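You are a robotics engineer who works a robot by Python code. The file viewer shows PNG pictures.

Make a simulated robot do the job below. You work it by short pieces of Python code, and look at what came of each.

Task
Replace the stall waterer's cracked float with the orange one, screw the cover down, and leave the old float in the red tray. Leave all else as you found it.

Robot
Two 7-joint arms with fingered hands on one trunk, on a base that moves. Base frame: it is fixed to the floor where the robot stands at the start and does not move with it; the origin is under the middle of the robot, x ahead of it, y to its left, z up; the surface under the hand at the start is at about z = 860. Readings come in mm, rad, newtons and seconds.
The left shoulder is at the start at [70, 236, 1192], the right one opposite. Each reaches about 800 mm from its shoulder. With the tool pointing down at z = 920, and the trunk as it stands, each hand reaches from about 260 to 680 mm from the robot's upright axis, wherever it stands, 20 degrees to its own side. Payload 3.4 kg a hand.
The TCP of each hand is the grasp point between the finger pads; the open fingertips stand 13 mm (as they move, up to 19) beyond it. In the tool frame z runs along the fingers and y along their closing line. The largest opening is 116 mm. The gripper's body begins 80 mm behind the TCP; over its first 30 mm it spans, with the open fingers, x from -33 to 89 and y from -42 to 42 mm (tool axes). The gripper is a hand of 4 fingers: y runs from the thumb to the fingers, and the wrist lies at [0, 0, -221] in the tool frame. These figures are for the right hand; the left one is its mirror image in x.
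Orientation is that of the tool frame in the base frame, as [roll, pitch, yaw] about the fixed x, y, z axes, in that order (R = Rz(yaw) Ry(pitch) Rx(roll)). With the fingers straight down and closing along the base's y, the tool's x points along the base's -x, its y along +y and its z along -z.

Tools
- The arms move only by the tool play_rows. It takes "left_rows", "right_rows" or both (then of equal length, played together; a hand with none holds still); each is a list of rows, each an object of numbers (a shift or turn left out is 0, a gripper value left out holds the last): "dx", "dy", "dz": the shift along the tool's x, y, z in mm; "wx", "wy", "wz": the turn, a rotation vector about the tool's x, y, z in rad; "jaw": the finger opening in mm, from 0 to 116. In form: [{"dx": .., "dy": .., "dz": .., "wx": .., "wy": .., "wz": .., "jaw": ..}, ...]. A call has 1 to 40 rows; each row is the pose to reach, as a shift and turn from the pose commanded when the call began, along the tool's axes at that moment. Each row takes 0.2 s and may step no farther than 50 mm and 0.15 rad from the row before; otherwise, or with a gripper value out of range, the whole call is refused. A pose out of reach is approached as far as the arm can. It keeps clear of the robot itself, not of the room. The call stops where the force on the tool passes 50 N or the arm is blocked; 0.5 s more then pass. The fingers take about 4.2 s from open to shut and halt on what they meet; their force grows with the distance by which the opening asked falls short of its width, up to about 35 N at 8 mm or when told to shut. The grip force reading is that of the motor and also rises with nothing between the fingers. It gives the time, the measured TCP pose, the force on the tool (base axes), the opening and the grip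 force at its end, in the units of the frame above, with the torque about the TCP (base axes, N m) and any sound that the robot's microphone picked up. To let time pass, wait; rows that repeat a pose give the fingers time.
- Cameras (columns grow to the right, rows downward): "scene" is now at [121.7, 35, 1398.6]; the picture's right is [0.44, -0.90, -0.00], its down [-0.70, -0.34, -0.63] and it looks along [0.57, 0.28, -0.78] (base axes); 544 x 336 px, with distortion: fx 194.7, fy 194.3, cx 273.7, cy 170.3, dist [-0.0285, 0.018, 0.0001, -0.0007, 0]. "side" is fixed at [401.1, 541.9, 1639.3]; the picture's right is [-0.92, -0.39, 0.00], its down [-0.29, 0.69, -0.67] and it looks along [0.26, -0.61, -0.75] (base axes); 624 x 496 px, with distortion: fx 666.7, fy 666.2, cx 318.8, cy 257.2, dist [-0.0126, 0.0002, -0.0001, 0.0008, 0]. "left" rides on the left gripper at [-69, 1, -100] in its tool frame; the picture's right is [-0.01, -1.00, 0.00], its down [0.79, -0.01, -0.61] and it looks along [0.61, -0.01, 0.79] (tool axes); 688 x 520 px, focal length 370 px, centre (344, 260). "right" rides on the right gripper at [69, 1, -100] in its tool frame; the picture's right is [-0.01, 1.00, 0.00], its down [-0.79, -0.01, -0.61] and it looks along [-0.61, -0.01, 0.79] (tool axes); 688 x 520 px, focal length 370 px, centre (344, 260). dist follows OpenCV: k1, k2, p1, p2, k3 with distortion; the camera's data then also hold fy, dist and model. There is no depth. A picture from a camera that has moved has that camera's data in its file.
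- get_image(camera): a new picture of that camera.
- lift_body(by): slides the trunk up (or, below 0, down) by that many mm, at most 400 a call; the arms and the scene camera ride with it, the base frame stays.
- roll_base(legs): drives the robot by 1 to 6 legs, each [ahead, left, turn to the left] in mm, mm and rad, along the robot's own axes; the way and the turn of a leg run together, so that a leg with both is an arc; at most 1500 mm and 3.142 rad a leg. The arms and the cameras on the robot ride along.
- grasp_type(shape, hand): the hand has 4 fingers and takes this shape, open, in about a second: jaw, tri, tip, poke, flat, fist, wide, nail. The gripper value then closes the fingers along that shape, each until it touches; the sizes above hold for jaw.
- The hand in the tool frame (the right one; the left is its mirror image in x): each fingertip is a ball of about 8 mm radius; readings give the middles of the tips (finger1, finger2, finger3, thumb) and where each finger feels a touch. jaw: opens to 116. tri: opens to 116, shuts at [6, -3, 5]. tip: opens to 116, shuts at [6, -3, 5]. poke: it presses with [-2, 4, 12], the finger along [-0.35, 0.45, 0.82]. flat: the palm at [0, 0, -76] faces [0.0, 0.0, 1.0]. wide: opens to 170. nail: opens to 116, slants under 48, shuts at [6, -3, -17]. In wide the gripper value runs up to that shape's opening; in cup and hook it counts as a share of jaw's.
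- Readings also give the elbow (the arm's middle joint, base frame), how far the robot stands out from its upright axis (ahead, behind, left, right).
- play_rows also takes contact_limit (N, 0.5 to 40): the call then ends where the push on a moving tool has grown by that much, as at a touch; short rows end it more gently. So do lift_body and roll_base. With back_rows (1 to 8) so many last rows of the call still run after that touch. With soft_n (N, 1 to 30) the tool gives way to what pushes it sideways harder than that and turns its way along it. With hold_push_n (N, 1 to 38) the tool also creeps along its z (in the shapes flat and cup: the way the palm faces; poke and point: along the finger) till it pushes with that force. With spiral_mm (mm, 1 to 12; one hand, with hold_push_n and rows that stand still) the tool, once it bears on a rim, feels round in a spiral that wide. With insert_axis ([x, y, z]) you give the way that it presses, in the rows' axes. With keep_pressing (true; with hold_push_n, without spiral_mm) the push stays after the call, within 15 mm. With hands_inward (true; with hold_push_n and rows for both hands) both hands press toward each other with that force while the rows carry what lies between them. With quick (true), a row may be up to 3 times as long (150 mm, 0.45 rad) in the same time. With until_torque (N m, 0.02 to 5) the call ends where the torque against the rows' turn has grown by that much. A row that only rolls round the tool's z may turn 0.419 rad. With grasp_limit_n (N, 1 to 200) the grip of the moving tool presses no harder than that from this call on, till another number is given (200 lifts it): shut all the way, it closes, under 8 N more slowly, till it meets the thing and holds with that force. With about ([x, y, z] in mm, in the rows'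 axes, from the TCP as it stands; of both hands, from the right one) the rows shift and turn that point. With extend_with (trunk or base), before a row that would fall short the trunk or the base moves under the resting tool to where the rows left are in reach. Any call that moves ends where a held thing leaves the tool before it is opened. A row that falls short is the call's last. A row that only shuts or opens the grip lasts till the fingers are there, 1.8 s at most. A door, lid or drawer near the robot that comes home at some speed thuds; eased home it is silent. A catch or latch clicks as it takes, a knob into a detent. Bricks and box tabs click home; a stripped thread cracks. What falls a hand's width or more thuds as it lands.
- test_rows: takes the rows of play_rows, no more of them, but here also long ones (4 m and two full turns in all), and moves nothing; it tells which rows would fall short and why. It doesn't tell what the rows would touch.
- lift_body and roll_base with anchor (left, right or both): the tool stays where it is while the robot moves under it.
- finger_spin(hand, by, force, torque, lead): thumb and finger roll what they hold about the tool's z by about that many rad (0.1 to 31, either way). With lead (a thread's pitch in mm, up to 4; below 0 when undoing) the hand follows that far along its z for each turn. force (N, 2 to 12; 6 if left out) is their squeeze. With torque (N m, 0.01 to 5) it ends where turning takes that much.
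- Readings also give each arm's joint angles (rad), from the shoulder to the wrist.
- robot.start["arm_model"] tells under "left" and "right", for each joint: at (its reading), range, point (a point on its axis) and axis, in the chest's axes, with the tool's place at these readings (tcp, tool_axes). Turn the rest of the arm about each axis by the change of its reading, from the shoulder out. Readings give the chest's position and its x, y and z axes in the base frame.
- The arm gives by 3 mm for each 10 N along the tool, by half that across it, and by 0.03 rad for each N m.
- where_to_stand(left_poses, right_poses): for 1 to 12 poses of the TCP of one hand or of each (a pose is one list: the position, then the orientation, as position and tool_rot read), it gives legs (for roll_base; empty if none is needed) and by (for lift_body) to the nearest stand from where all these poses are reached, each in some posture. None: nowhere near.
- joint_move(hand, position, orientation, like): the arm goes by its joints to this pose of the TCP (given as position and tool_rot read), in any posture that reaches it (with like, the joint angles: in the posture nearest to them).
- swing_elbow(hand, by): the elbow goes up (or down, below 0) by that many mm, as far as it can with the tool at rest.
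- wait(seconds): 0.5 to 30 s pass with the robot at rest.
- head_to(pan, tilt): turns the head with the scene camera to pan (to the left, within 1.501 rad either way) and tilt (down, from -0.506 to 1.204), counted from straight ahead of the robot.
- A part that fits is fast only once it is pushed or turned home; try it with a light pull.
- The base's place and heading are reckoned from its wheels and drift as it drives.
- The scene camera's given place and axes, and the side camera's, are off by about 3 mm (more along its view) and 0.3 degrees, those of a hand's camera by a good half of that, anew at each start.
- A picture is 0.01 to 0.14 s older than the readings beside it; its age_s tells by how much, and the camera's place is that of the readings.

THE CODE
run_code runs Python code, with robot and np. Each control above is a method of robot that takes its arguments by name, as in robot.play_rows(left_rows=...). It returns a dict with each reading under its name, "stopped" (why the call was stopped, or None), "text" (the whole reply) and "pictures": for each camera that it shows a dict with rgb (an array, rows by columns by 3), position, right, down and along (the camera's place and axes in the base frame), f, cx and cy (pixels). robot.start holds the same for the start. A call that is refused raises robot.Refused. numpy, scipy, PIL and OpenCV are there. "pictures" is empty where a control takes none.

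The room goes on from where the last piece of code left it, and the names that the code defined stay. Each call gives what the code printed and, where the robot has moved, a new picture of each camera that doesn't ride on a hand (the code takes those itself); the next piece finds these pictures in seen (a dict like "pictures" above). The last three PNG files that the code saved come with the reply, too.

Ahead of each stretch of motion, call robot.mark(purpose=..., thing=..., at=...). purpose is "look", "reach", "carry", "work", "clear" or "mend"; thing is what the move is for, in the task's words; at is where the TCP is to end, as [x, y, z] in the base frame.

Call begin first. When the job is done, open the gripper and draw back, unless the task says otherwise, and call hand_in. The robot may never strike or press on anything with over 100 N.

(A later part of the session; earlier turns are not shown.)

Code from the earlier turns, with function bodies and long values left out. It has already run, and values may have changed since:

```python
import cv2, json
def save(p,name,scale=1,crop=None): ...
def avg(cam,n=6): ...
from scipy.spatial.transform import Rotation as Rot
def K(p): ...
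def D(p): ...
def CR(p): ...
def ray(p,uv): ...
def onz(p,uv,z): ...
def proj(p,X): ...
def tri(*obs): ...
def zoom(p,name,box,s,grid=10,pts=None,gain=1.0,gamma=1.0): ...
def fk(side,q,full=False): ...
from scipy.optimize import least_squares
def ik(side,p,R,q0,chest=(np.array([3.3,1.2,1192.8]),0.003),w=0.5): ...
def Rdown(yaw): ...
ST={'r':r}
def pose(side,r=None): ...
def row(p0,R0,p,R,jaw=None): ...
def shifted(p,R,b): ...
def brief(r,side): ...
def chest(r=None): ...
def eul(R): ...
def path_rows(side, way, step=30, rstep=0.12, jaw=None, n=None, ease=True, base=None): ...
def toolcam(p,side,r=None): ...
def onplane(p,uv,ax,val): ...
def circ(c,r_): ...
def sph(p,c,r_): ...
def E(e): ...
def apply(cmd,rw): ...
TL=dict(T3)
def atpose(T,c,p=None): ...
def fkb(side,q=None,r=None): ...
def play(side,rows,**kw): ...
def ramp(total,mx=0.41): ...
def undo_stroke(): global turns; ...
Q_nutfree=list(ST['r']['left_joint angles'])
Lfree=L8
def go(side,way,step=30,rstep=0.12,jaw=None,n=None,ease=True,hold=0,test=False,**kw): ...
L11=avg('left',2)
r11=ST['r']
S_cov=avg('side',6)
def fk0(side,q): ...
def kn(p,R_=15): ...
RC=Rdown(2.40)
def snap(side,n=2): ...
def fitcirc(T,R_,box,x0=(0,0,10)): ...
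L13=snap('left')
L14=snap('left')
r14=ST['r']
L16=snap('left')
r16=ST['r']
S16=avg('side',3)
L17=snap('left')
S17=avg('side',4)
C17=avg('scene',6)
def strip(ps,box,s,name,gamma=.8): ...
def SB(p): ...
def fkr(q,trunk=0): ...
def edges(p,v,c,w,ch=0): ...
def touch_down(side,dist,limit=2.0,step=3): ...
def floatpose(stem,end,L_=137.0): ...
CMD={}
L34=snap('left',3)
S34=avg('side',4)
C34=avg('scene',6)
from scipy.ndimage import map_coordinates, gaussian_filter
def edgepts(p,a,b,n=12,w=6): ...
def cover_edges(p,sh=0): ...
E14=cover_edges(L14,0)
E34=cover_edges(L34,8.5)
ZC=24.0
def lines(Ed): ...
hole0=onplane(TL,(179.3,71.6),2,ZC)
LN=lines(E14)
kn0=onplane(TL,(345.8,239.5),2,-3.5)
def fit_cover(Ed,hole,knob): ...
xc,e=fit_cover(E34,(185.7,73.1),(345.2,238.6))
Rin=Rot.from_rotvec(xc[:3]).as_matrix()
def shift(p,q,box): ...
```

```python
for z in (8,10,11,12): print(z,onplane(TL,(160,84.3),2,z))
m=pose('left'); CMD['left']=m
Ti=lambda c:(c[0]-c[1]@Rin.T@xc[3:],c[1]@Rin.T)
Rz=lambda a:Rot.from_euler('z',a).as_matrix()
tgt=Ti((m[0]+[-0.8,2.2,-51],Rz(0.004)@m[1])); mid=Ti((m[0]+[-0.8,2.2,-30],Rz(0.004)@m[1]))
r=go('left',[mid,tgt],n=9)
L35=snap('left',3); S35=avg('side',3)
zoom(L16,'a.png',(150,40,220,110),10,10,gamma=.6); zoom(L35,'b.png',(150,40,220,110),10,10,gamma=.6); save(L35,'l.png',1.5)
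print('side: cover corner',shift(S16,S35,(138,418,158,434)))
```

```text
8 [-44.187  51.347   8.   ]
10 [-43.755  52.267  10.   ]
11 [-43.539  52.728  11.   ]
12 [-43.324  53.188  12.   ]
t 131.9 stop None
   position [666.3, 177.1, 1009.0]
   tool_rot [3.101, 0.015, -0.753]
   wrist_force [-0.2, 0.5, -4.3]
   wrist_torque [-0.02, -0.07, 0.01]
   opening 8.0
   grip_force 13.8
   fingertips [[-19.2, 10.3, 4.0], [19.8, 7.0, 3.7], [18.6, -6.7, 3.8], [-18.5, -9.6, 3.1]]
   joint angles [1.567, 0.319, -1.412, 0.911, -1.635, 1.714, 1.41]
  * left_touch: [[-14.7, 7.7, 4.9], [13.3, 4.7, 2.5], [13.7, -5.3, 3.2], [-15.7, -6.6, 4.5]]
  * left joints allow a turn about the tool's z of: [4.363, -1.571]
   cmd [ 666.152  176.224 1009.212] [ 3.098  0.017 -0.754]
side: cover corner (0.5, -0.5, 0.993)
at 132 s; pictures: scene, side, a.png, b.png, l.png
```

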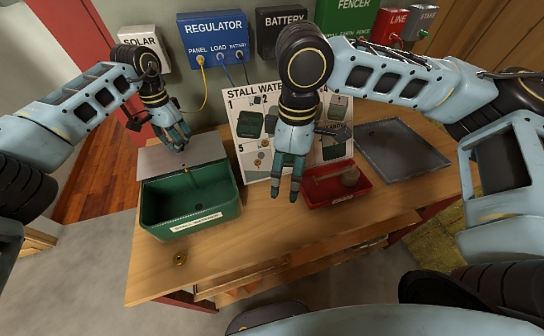

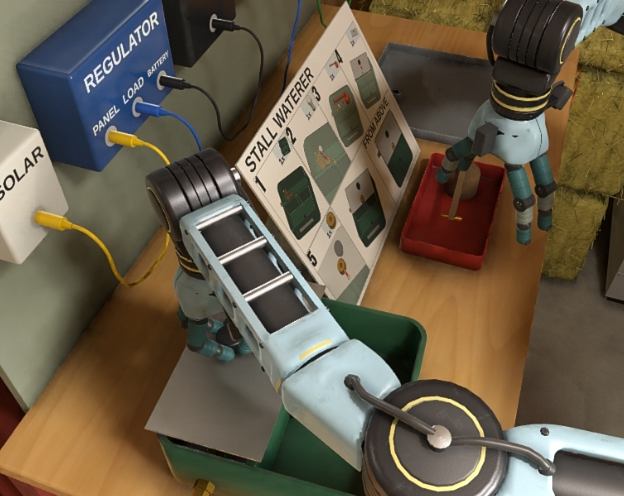

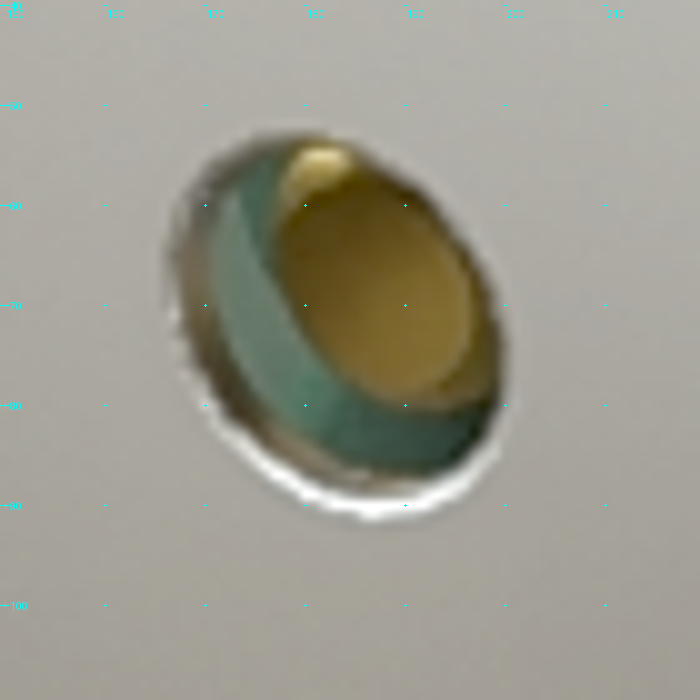

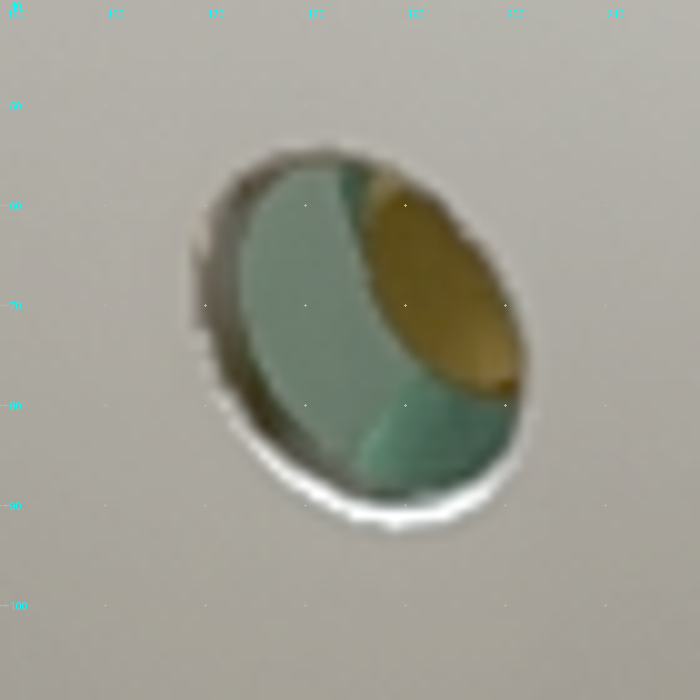

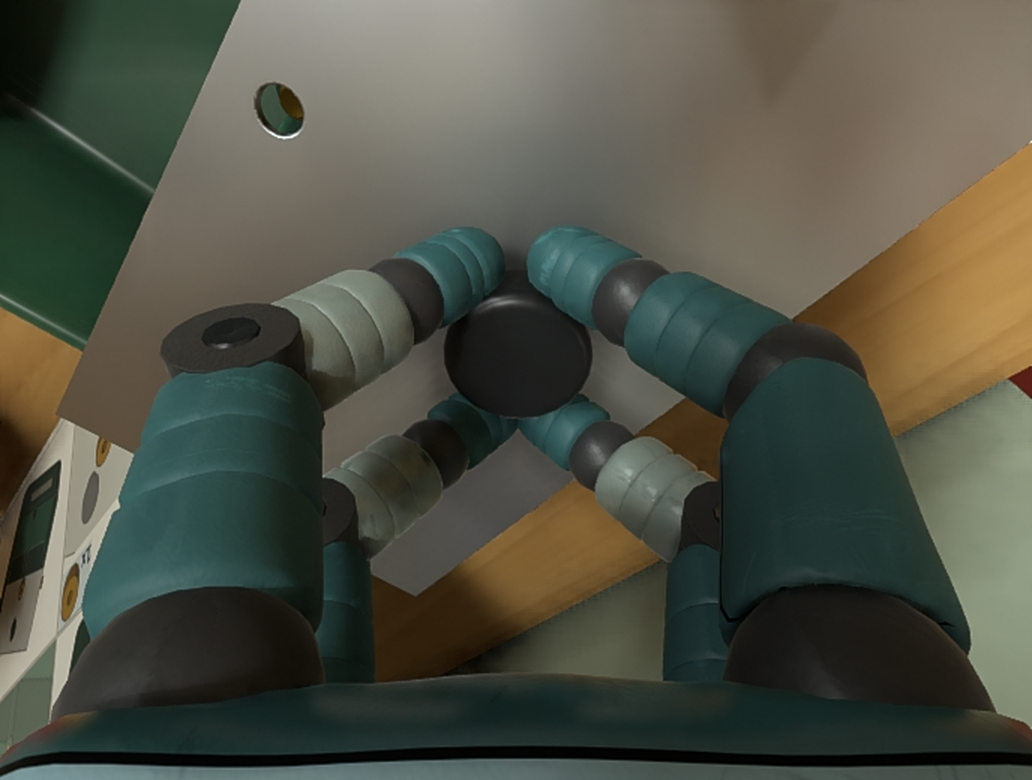

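```python
def cov_cam(xc):
    R_=Rot.from_rotvec(xc[:3]).as_matrix(); return atpose(TL,(-R_.T@xc[3:],R_.T))
TC=cov_cam(xc)
def trunk(r): return -r['trunk travel left (down, up)'][0]-699
z14=fk0('left',L14['q'])[0][2]+trunk(r14); z35=fk0('left',L35['q'])[0][2]+trunk(ST['r']); print('risen',z35-z14, fk0('left',L16['q'])[0][2]+trunk(r16)-z14)
for z in (31,32,33,34,35): print(z,onplane(TC,(195.7,67.5),2,z)-hole0)
E16=cover_edges(L16,5); x16,e=fit_cover(E16,(183,72),(345.4,239));print(x16,e)
for z in (30,31,32): print(z,onplane(cov_cam(x16),(186.8,68.3),2,z)-hole0)
```

```text
risen 26.212474138132393 24.22928514281284
31 [-0.525 -0.708  7.   ]
32 [-0.37  -0.293  8.   ]
33 [-0.216  0.123  9.   ]
34 [-0.061  0.539 10.   ]
35 [ 0.093  0.954 11.   ]
[ 0.027  0.012 -0.004 -0.05   0.087  0.047] 6.786012910402098
30 [-0.014  1.151  6.   ]
31 [0.154 1.567 7.   ]
32 [0.321 1.983 8.   ]
at 132 s; pictures: none, as the robot has not moved
```

```python
p,Rc_=CMD['left']
r=go('left',[(p+[0,0,-14],Rc_)],step=2.8,ease=False,contact_limit=2.5)
L36=snap('left',2); save(L36,'l.png',1.5); zoom(L36,'b.png',(140,40,220,110),8,10,gamma=.6)
S36=avg('side',3); strip([S_cov,S36],(135,400,285,490),5,'a.png')
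```

```text
t 133.4 stop None
   position [666.0, 177.1, 996.5]
   tool_rot [3.101, 0.015, -0.753]
   wrist_force [-1.1, 1.0, -4.2]
   wrist_torque [-0.01, -0.06, 0.04]
   opening 8.0
   grip_force 13.5
   fingertips [[-19.2, 10.3, 4.0], [19.8, 7.0, 3.7], [18.6, -6.7, 3.8], [-18.5, -9.6, 3.1]]
   joint angles [1.545, 0.328, -1.419, 0.925, -1.642, 1.691, 1.414]
  * left_touch: [[-14.2, 8.2, 5.6], [14.8, 5.8, 2.6], [13.3, -4.9, 3.4], [-15.0, -6.9, 4.0]]
  * left joints allow a turn about the tool's z of: [4.363, -1.571]
   cmd [666.152 176.224 995.212] [ 3.098  0.017 -0.754]
at 133 s; pictures: scene, side, l.png, b.png, a.png
```

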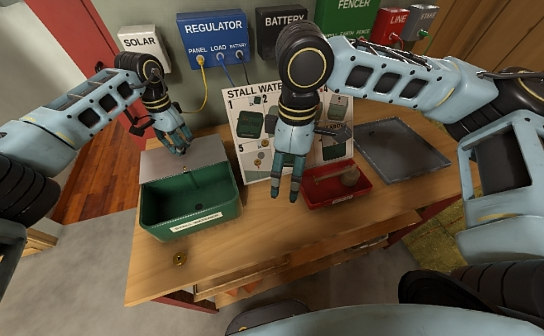

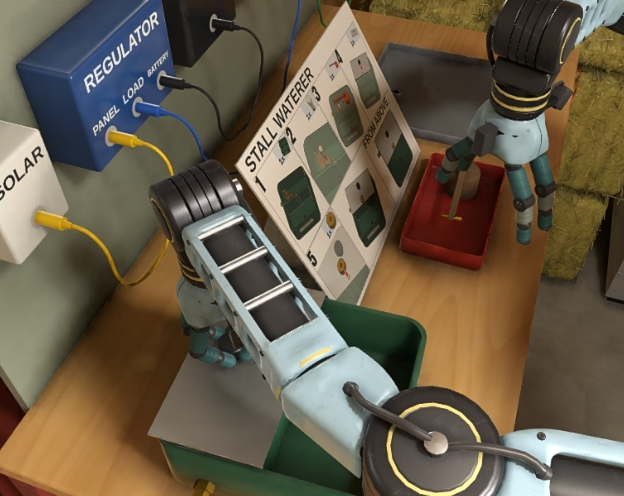

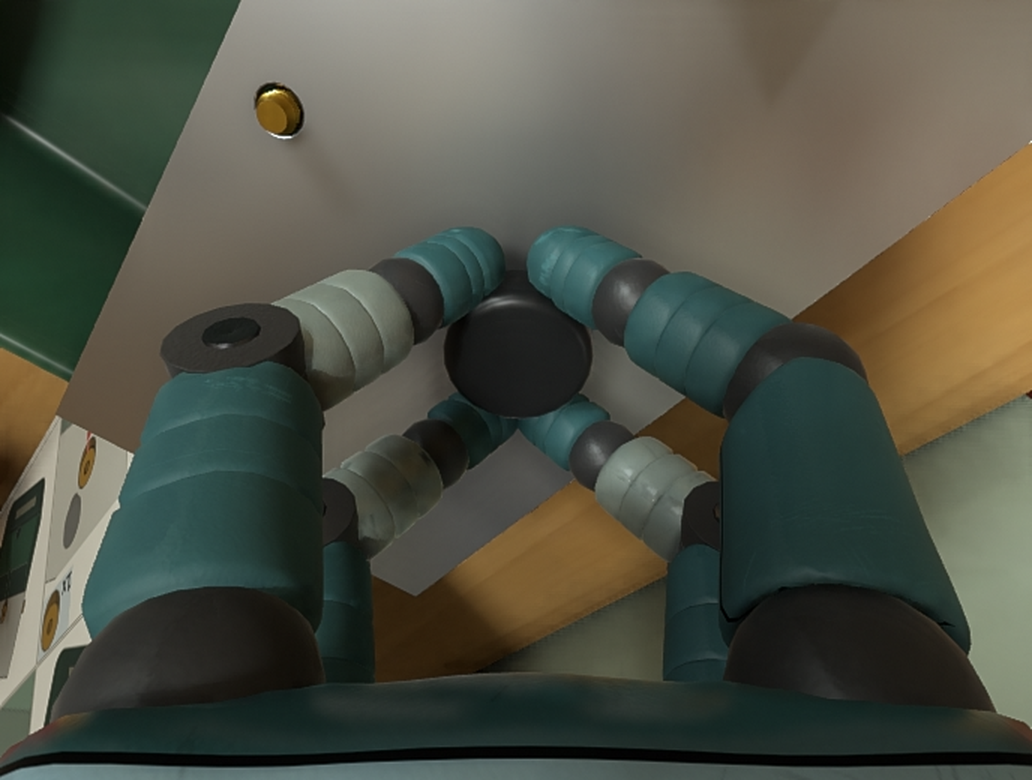

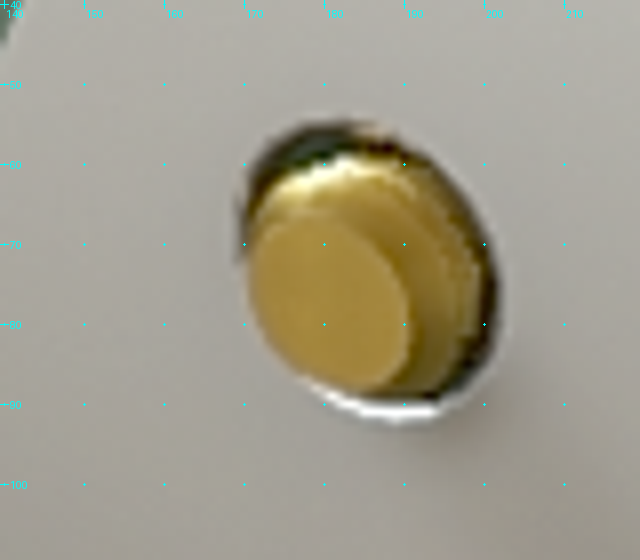

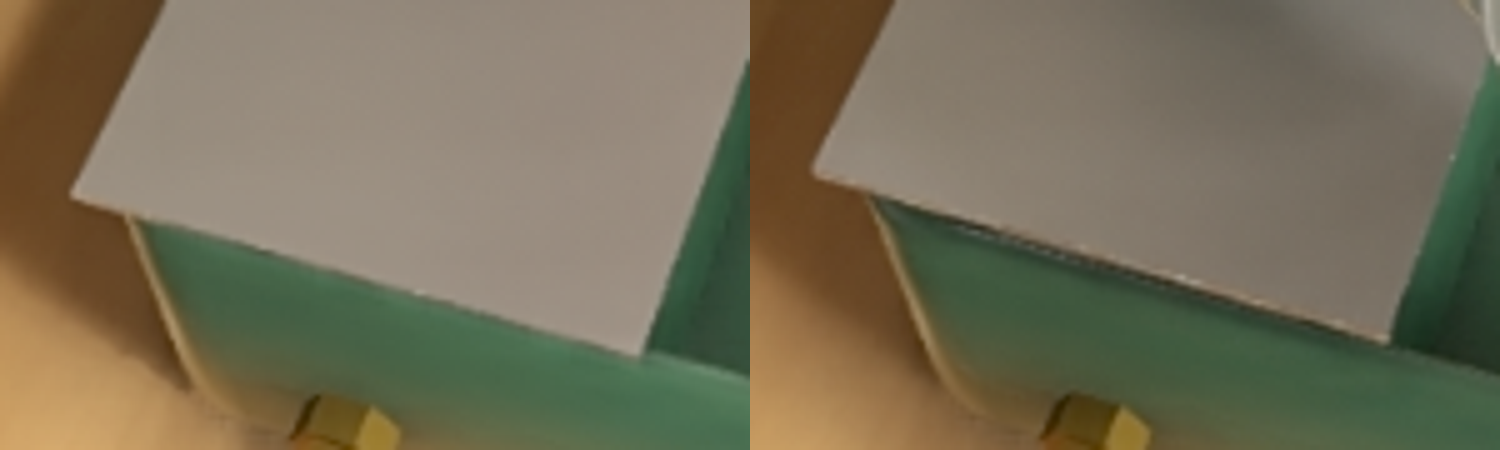

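```python
p,Rc_=CMD['left']
r=go('left',[(p+[0,0,-12.5],Rc_)],step=2.5,ease=False,contact_limit=5)
L37=snap('left',2); save(L37,'l.png',1.5); strip([L14,L37],(140,40,220,110),8,'b.png',.6)
S37=avg('side',3); strip([S_cov,S37],(135,400,285,490),5,'a.png'); print(shift(S_cov,S37,(142,428,162,446)),shift(S_cov,S37,(250,460,272,480)))
```

```text
t 134.7 stop None
   position [666.2, 177.1, 984.9]
   tool_rot [3.101, 0.015, -0.753]
   wrist_force [0.8, -0.6, -2.5]
   wrist_torque [0.02, -0.02, -0.01]
   opening 8.0
   grip_force 13.1
   fingertips [[-19.2, 10.3, 4.0], [19.8, 7.0, 3.7], [18.6, -6.7, 3.8], [-18.5, -9.6, 3.1]]
   joint angles [1.525, 0.332, -1.426, 0.932, -1.649, 1.67, 1.417]
  * left_touch: [[-14.5, 8.1, 4.9], [13.8, 4.6, 3.4], [14.1, -5.2, 2.9], [-14.5, -6.7, 3.4]]
  * left joints allow a turn about the tool's z of: [4.363, -1.571]
   cmd [666.152 176.224 982.712] [ 3.098  0.017 -0.754]
(0.5, 0.5, 0.992) (0.5, 1.0, 0.975)
at 135 s; pictures: scene, side, l.png, b.png, a.png
```

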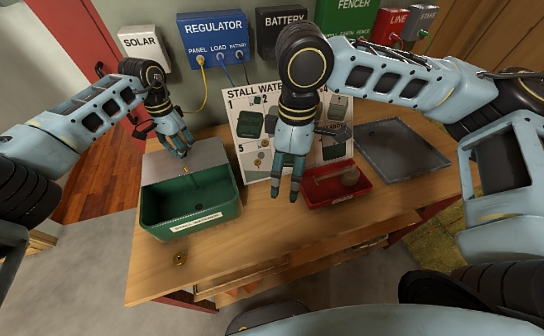

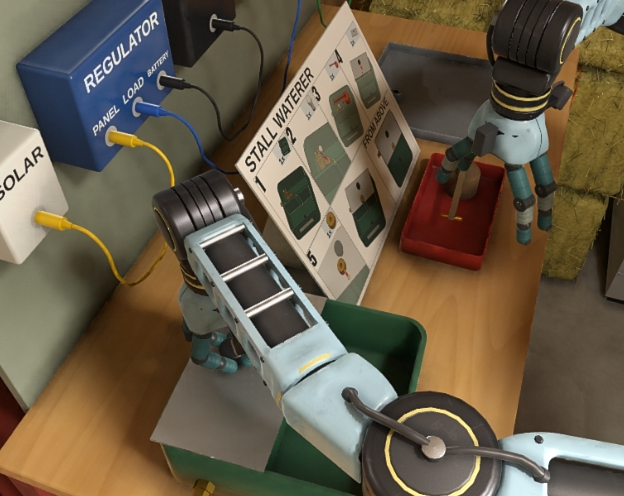

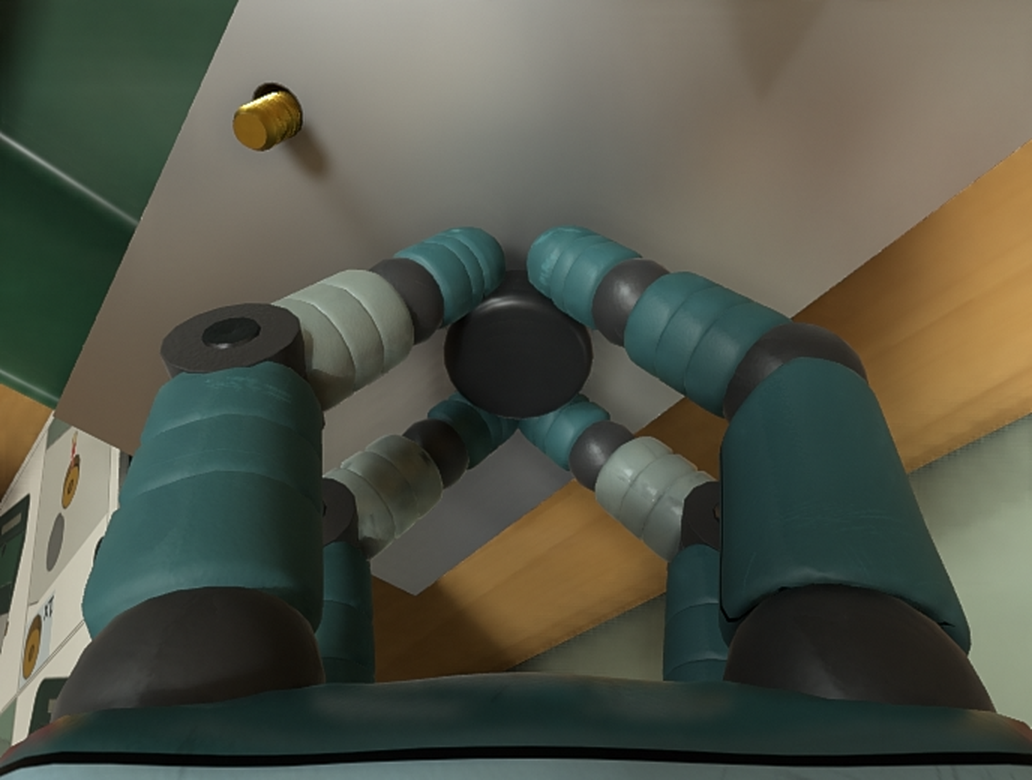

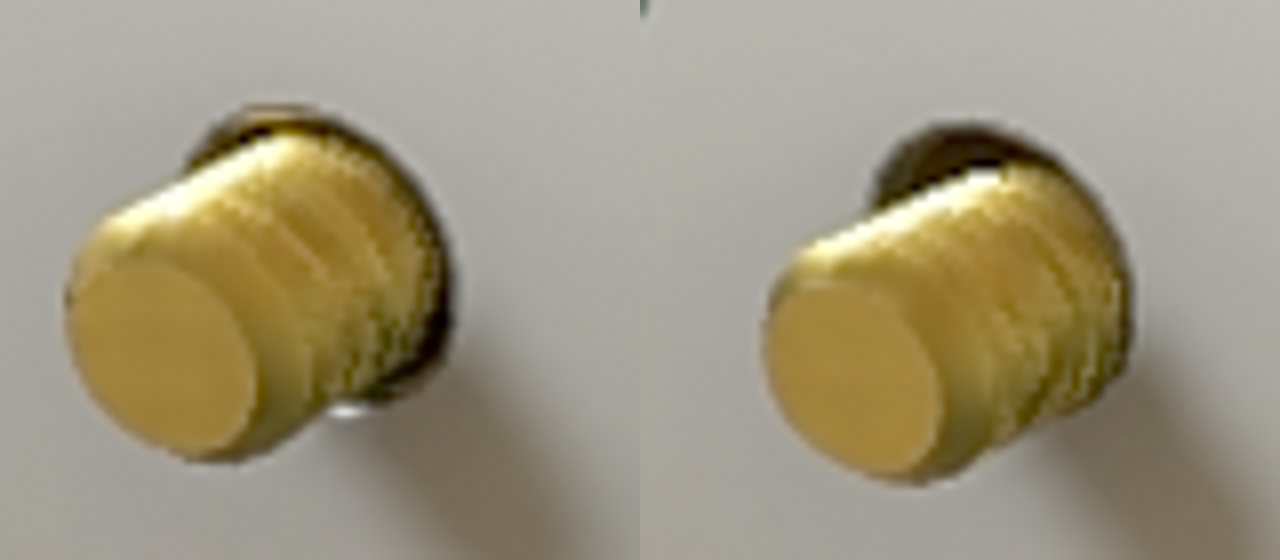

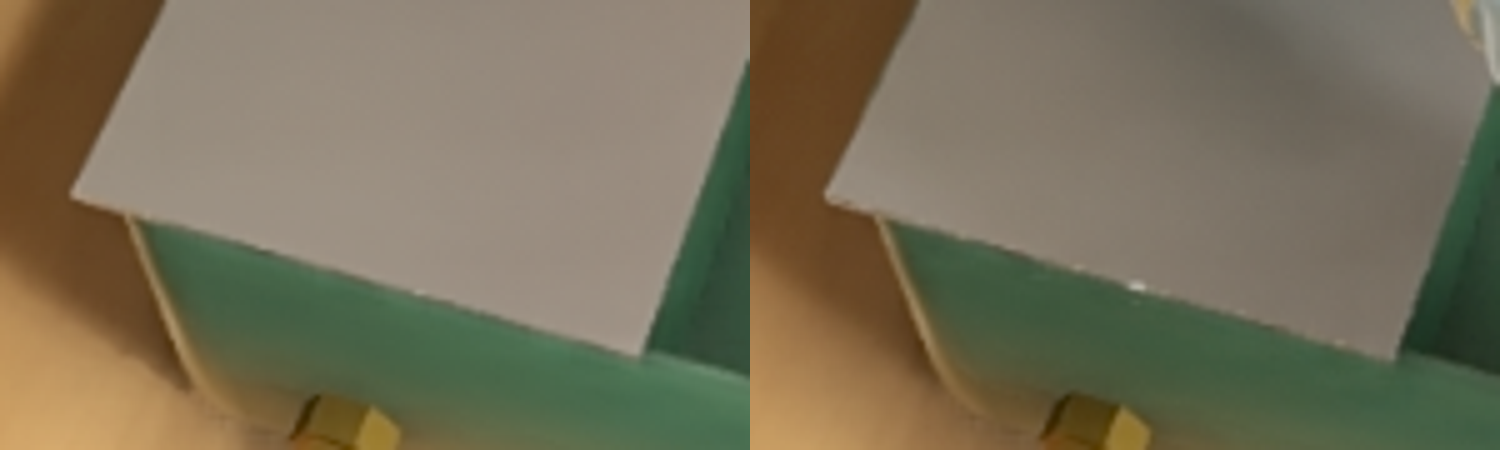

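```python
p,Rc_=CMD['left']
r=go('left',[(p+[0.3,-0.4,-1.8],Rc_)],n=1)
robot.mark(purpose='clear',thing='cover',at=[666,176,1030])
r=play('left',[dict(jaw=28)])
L38=snap('left',2); r38=ST['r']; strip([L13,L38],(140,40,220,110),8,'b.png',.6)
robot.mark(purpose='reach',thing="cover's thumb nut",at=[385,210,878])
RP=Rdown(3.14)
p,Rc_=CMD['left']
r=go('left',[(p+[0,0,35],Rc_),([650,178,1035],RC),([450,203,1030],Rdown(2.9)),([392,210,1005],Rdown(3.1)),([384.7,210,970],RP),([384.7,210,910],RP)],step=35)
L39=snap('left',2); save(L39,'l.png',1.5)
S39=avg('side',4); strip([S_cov,S39],(135,265,335,490),4,'a.png')
print([shift(S_cov,S39,b) for b in [(142,428,162,446),(250,460,272,480),(222,268,240,284),(316,290,334,306)]])
```

```text
t 135.0 stop None
   position [666.0, 177.1, 984.7]
   tool_rot [3.101, 0.015, -0.753]
   wrist_force [1.8, -0.3, 1.1]
   wrist_torque [0.02, -0.05, -0.04]
   opening 8.1
   grip_force 12.9
   fingertips [[-19.2, 10.3, 4.0], [19.8, 7.0, 3.7], [18.6, -6.7, 3.8], [-18.5, -9.6, 3.1]]
   joint angles [1.525, 0.332, -1.426, 0.93, -1.649, 1.67, 1.415]
  * left_touch: [[-13.6, 7.7, 4.7], [13.5, 4.6, 2.4], [13.8, -4.9, 2.5], [-15.0, -7.1, 4.4]]
  * left joints allow a turn about the tool's z of: [4.363, -1.571]
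   cmd [666.452 175.824 980.912] [ 3.098  0.017 -0.754]
t 136.9 stop None
   position [666.3, 177.2, 985.1]
   tool_rot [3.103, 0.019, -0.755]
   wrist_force [0.2, 1.1, 0.1]
   wrist_torque [-0.02, 0.01, 0.0]
   opening 29.6
   grip_force 0.1
   fingertips [[-19.6, 22.6, 4.4], [18.3, 23.3, 4.7], [18.1, -23.3, 3.2], [-18.6, -22.8, 4.7]]
   joint angles [1.525, 0.328, -1.426, 0.923, -1.648, 1.672, 1.412]
  * left_mean force: [-0.11, -0.27, -1.12]
  * left joints allow a turn about the tool's z of: [4.363, -1.571]
   cmd [666.452 175.824 980.912] [ 3.098  0.017 -0.754]
t 141.0 stop None
   position [383.7, 209.6, 909.1]
   tool_rot [-3.14, -0.003, 0.0]
   wrist_force [1.2, 0.4, -0.4]
   wrist_torque [0.02, 0.03, -0.02]
   opening 29.3
   grip_force 0.1
   fingertips [[-19.6, 22.6, 4.4], [19.3, 21.5, 5.1], [18.1, -23.3, 3.2], [-18.1, -21.6, 3.9]]
   joint angles [1.267, 1.096, -1.52, 2.416, -1.833, 1.531, 2.896]
  * left joints allow a turn about the tool's z of: [5.934, 0.0]
   cmd [384.7 210.  910. ] [ 3.142  0.    -0.002]
[(0.25, 0.375, 0.996), (0.25, 0.625, 0.987), (0.0, 0.25, 0.98), (0.0, 0.0, 0.997)]
at 141 s; pictures: scene, side, b.png, l.png, a.png
```

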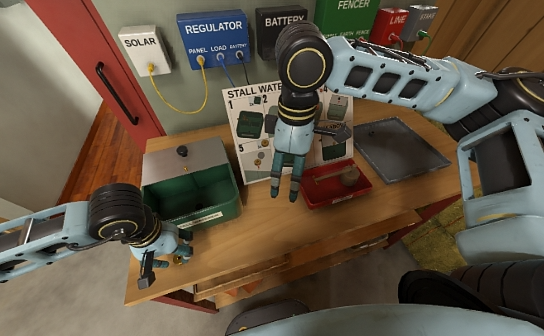

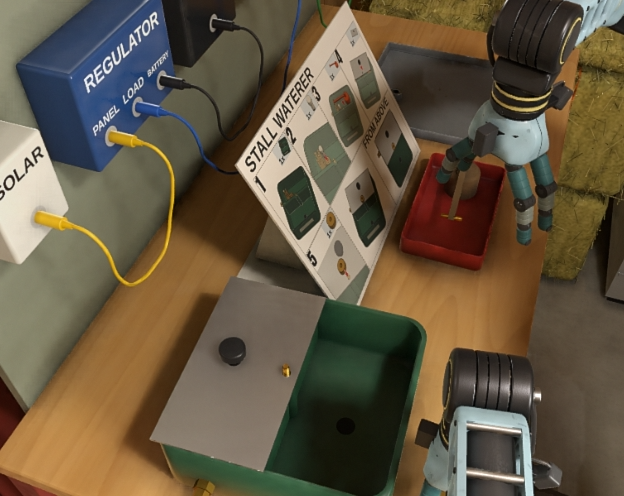

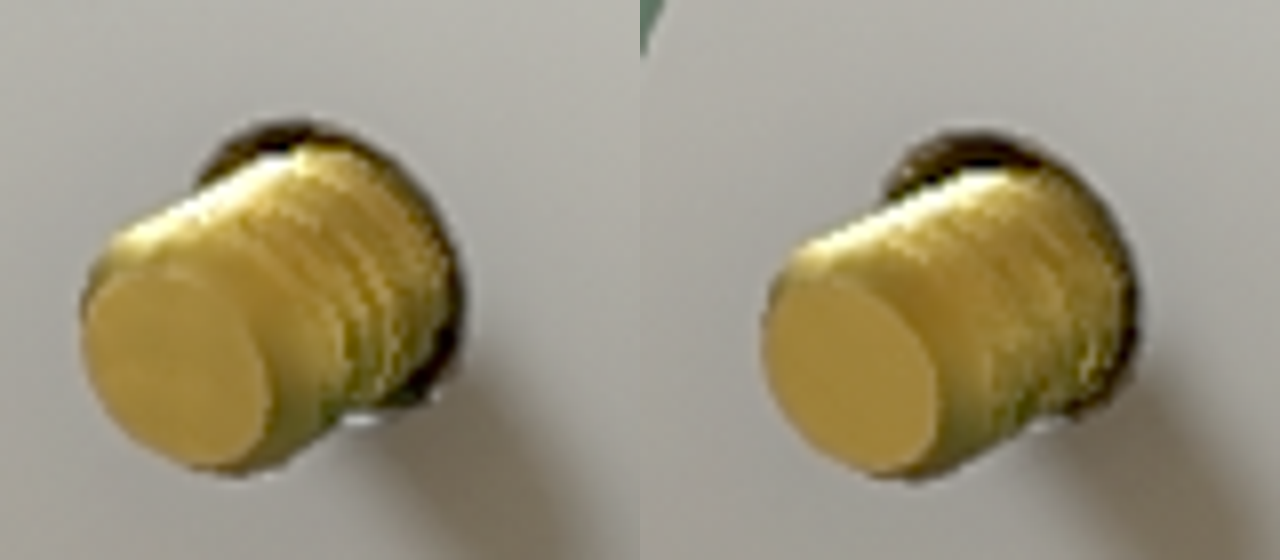

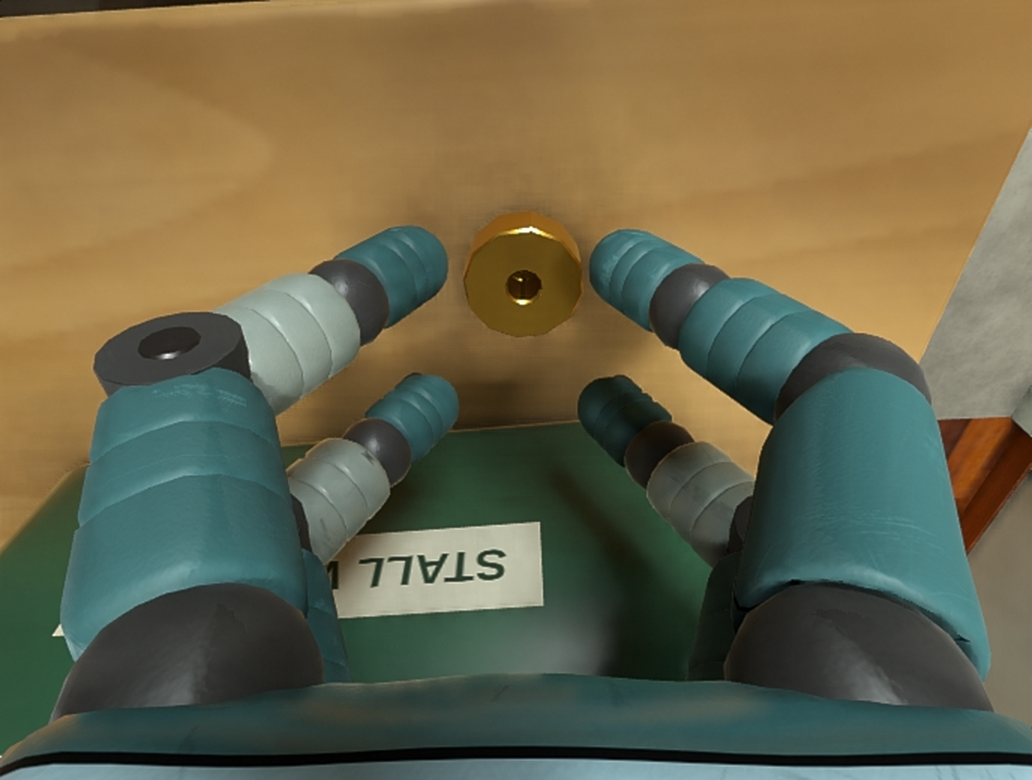

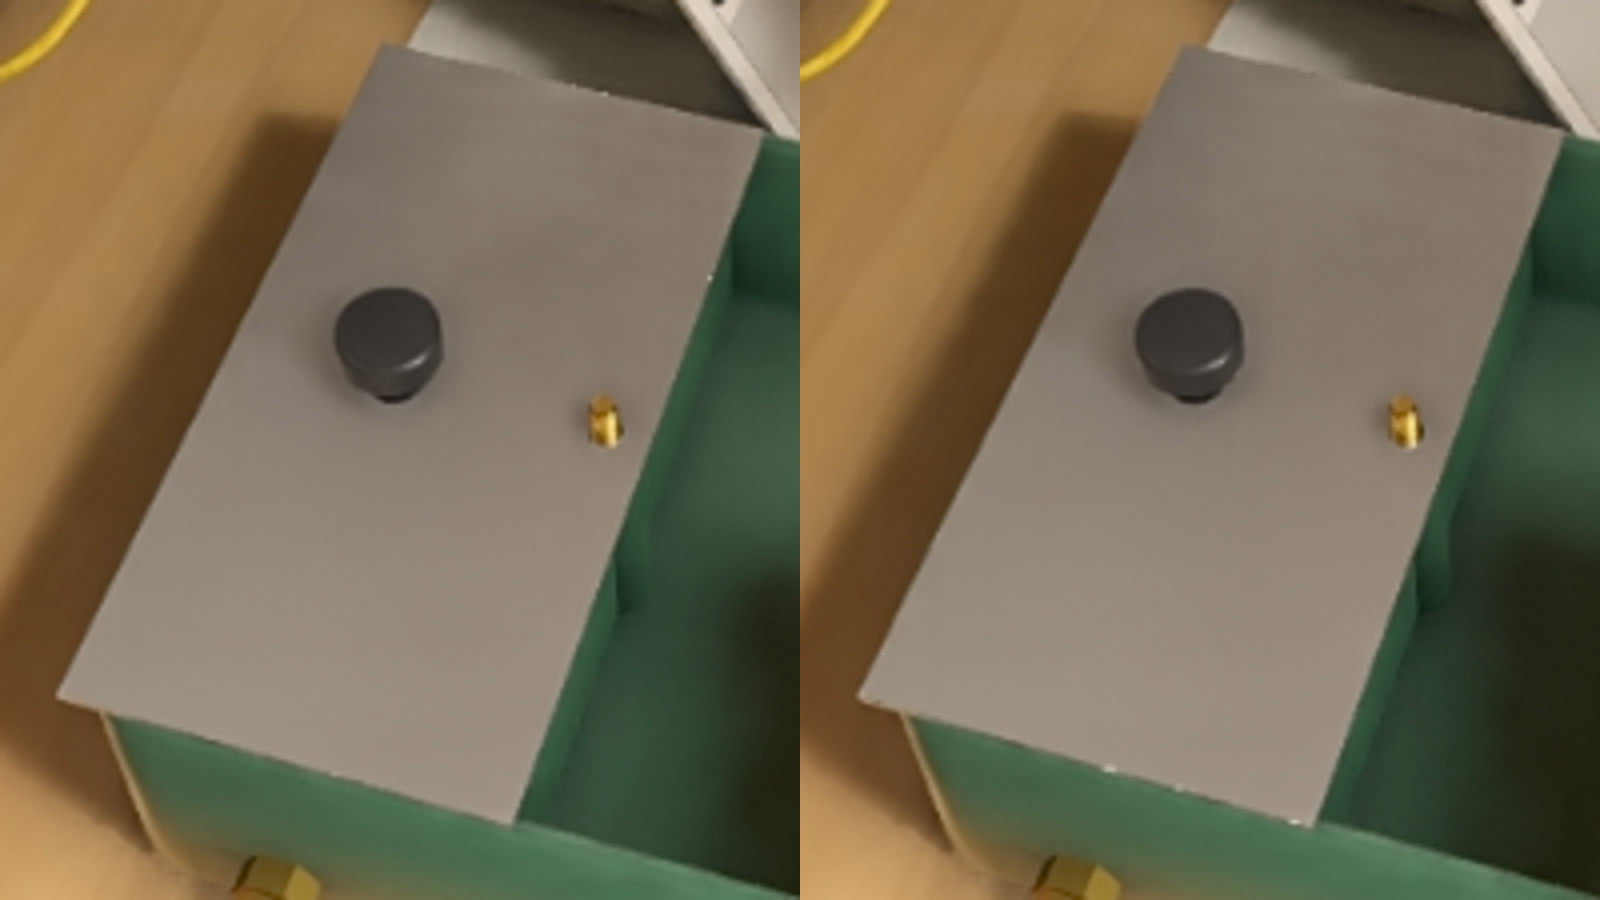

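```python
print(fitcirc(TL,15.6,(309.2,151.2,387.9,224.4)))
print(fitcirc(TL,15.6,(299.3,192.5,394.3,272.3)))
a=fk0('left',L39['q']);b=fk0('left',r11['left_joint angles']); print(a[0]+[0,0,trunk(ST['r'])],b[0]+[0,0,trunk(r11)])
for z in (30,31,32,33): print(onplane(TL,(348.8,191.2),2,z))
print(onplane(TL,(346.8,235.8),2,-1),onplane(TL,(344.4,236),2,-1))
# where is the stud now, against before (FK frame)
def W(L,r_): 
    f=fk0('left',L['q']); return (f[0]+[0,0,trunk(r_)],f[1])
s0=W(L14,r14); stud0=s0[0]+s0[1]@onplane(TL,(160,84.3),2,9); print('stud before',stud0)
print('stud now',onz(atpose(TL,W(L38,r38)),(166,86.3),stud0[2]))
print('nutfree TCP',fk0('left',Q_nutfree)[0])
```

```text
(array([-1.266, -0.989, 31.17 ]), array([-0.367,  0.378,  0.366, -0.43 ]))
(array([-0.311, -0.206,  0.364]), array([-0.054,  0.06 ,  0.054, -0.07 ]))
[383.014 210.106 910.542] [383.239 209.846 878.985]
[-1.392 -1.087 30.   ]
[-0.887 -1.103 31.   ]
[-0.381 -1.119 32.   ]
[ 0.124 -1.135 33.   ]
[-1.094 -0.201 -1.   ] [-1.009  0.578 -1.   ]
stud before [597.393 167.069 976.649]
stud now [596.11  170.049 976.649]
nutfree TCP [599.443 168.902 989.057]
at 141 s; pictures: none, as the robot has not moved
```

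```python
r=play('left',[dict(dx=-0.4*f,dy=-1.4*f,dz=d,jaw=24) for f,d in ((.5,6),(1,15),(1,24),(1,29.5),(1,32))])
L40=snap('left',2)
r=play('left',[dict(jaw=0)],grasp_limit_n=10)
L41=snap('left',2); strip([L11,L40,L41],(285,170,405,285),4,'a.png')
```

```text
t 142.4 stop None
   position [384.6, 211.7, 878.5]
   tool_rot [-3.14, -0.003, 0.0]
   wrist_force [-0.1, 0.2, -0.4]
   wrist_torque [-0.03, 0.0, 0.02]
   opening 23.6
   grip_force 0.1
   fingertips [[-18.8, 18.9, 4.7], [19.3, 19.7, 4.6], [18.5, -20.0, 4.4], [-17.9, -19.8, 6.0]]
   joint angles [1.199, 1.089, -1.569, 2.379, -1.932, 1.473, 2.882]
  * left joints allow a turn about the tool's z of: [5.934, -0.175]
   cmd [384.302 211.401 878.   ] [ 3.142  0.    -0.002]
t 144.2 stop None
   position [384.5, 213.5, 877.7]
   tool_rot [-3.14, -0.003, 0.0]
   wrist_force [-0.2, -0.4, 0.3]
   wrist_torque [0.01, 0.02, -0.03]
   opening 8.1
   grip_force 7.8
   fingertips [[-19.2, 10.4, 4.5], [18.6, 10.3, 2.7], [18.5, -8.7, 3.4], [-18.8, -8.4, 4.4]]
   joint angles [1.199, 1.091, -1.569, 2.379, -1.934, 1.473, 2.882]
  * left_mean force: [0.03, -0.19, 0.01]
  * left_touch: [[-14.2, 7.9, 3.6], [13.3, 8.2, 2.5], [13.8, -5.7, 2.7], [-13.7, -6.8, 3.4]]
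  * left joints allow a turn about the tool's z of: [5.934, -0.175]
   cmd [384.302 211.401 878.   ] [ 3.142  0.    -0.002]
at 144 s; pictures: scene, side, a.png
```

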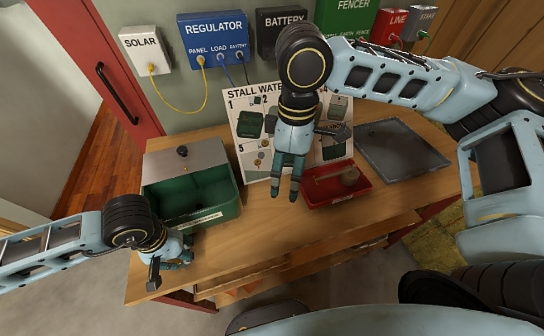

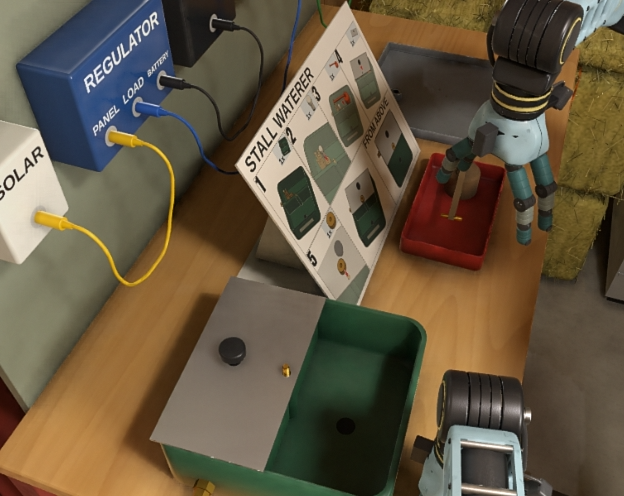

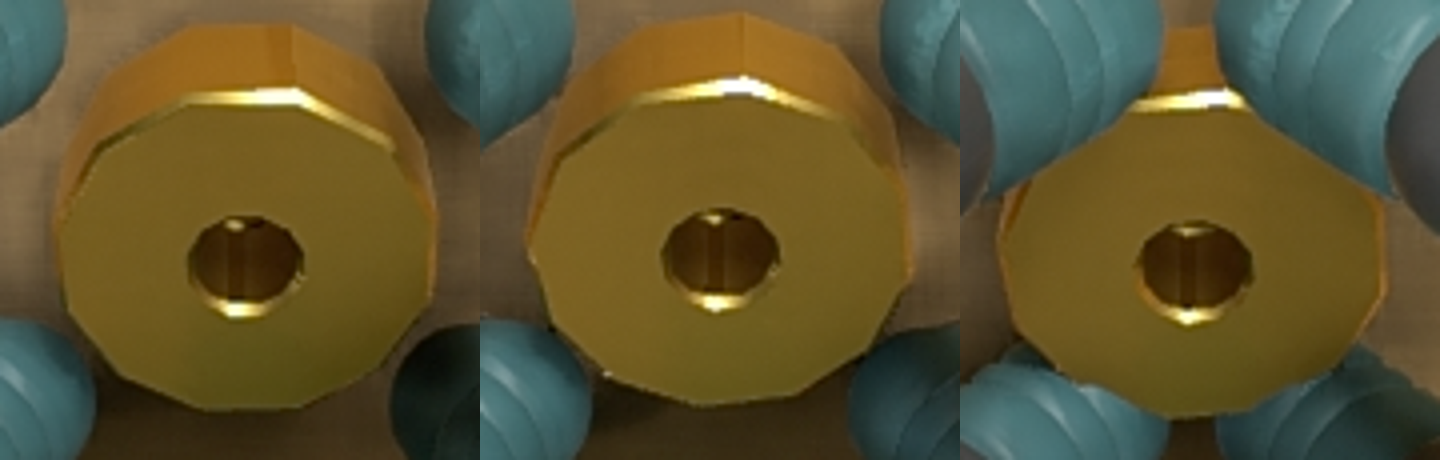

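```python
robot.mark(purpose='carry',thing="cover's thumb nut",at=[600.8,168.5,986])
p,_=CMD['left']; RS=Rdown(3.52)
r=go('left',[([p[0],p[1],985],RP),([410,208,1022],RP),([585,170,1025],RS),([600.8,168.5,1015],RS),([600.8,168.5,1000],RS)],step=30)
L42=snap('left',3); r42=ST['r']; save(L42,'l.png',1.5); print(W(L42,r42)[0])
R42=snap('right',3); zoom(R42,'r.png',(270,360,410,460),9,10,gamma=.6)
save(Lfree,'a.png',1.5)
```

```text
t 147.8 stop None
   position [601.9, 169.5, 999.5]
   tool_rot [-3.137, -0.001, 0.38]
   wrist_force [0.5, 0.7, 0.1]
   wrist_torque [0.03, 0.02, -0.02]
   opening 8.5
   grip_force 10.1
   fingertips [[-19.2, 10.4, 4.5], [19.0, 10.1, 3.3], [18.5, -8.7, 3.4], [-19.0, -8.3, 3.2]]
   joint angles [1.491, 0.541, -1.381, 1.431, -1.663, 1.71, 2.831]
  * left_touch: [[-14.3, 7.5, 4.1], [14.3, 8.1, 3.1], [14.5, -5.6, 2.7], [-13.8, -6.1, 3.1]]
  * left joints allow a turn about the tool's z of: [5.76, -0.175]
   cmd [ 600.8  168.5 1000. ] [3.142 0.    0.378]
[599.295 170.119 999.068]
at 148 s; pictures: scene, side, l.png, r.png, a.png
```

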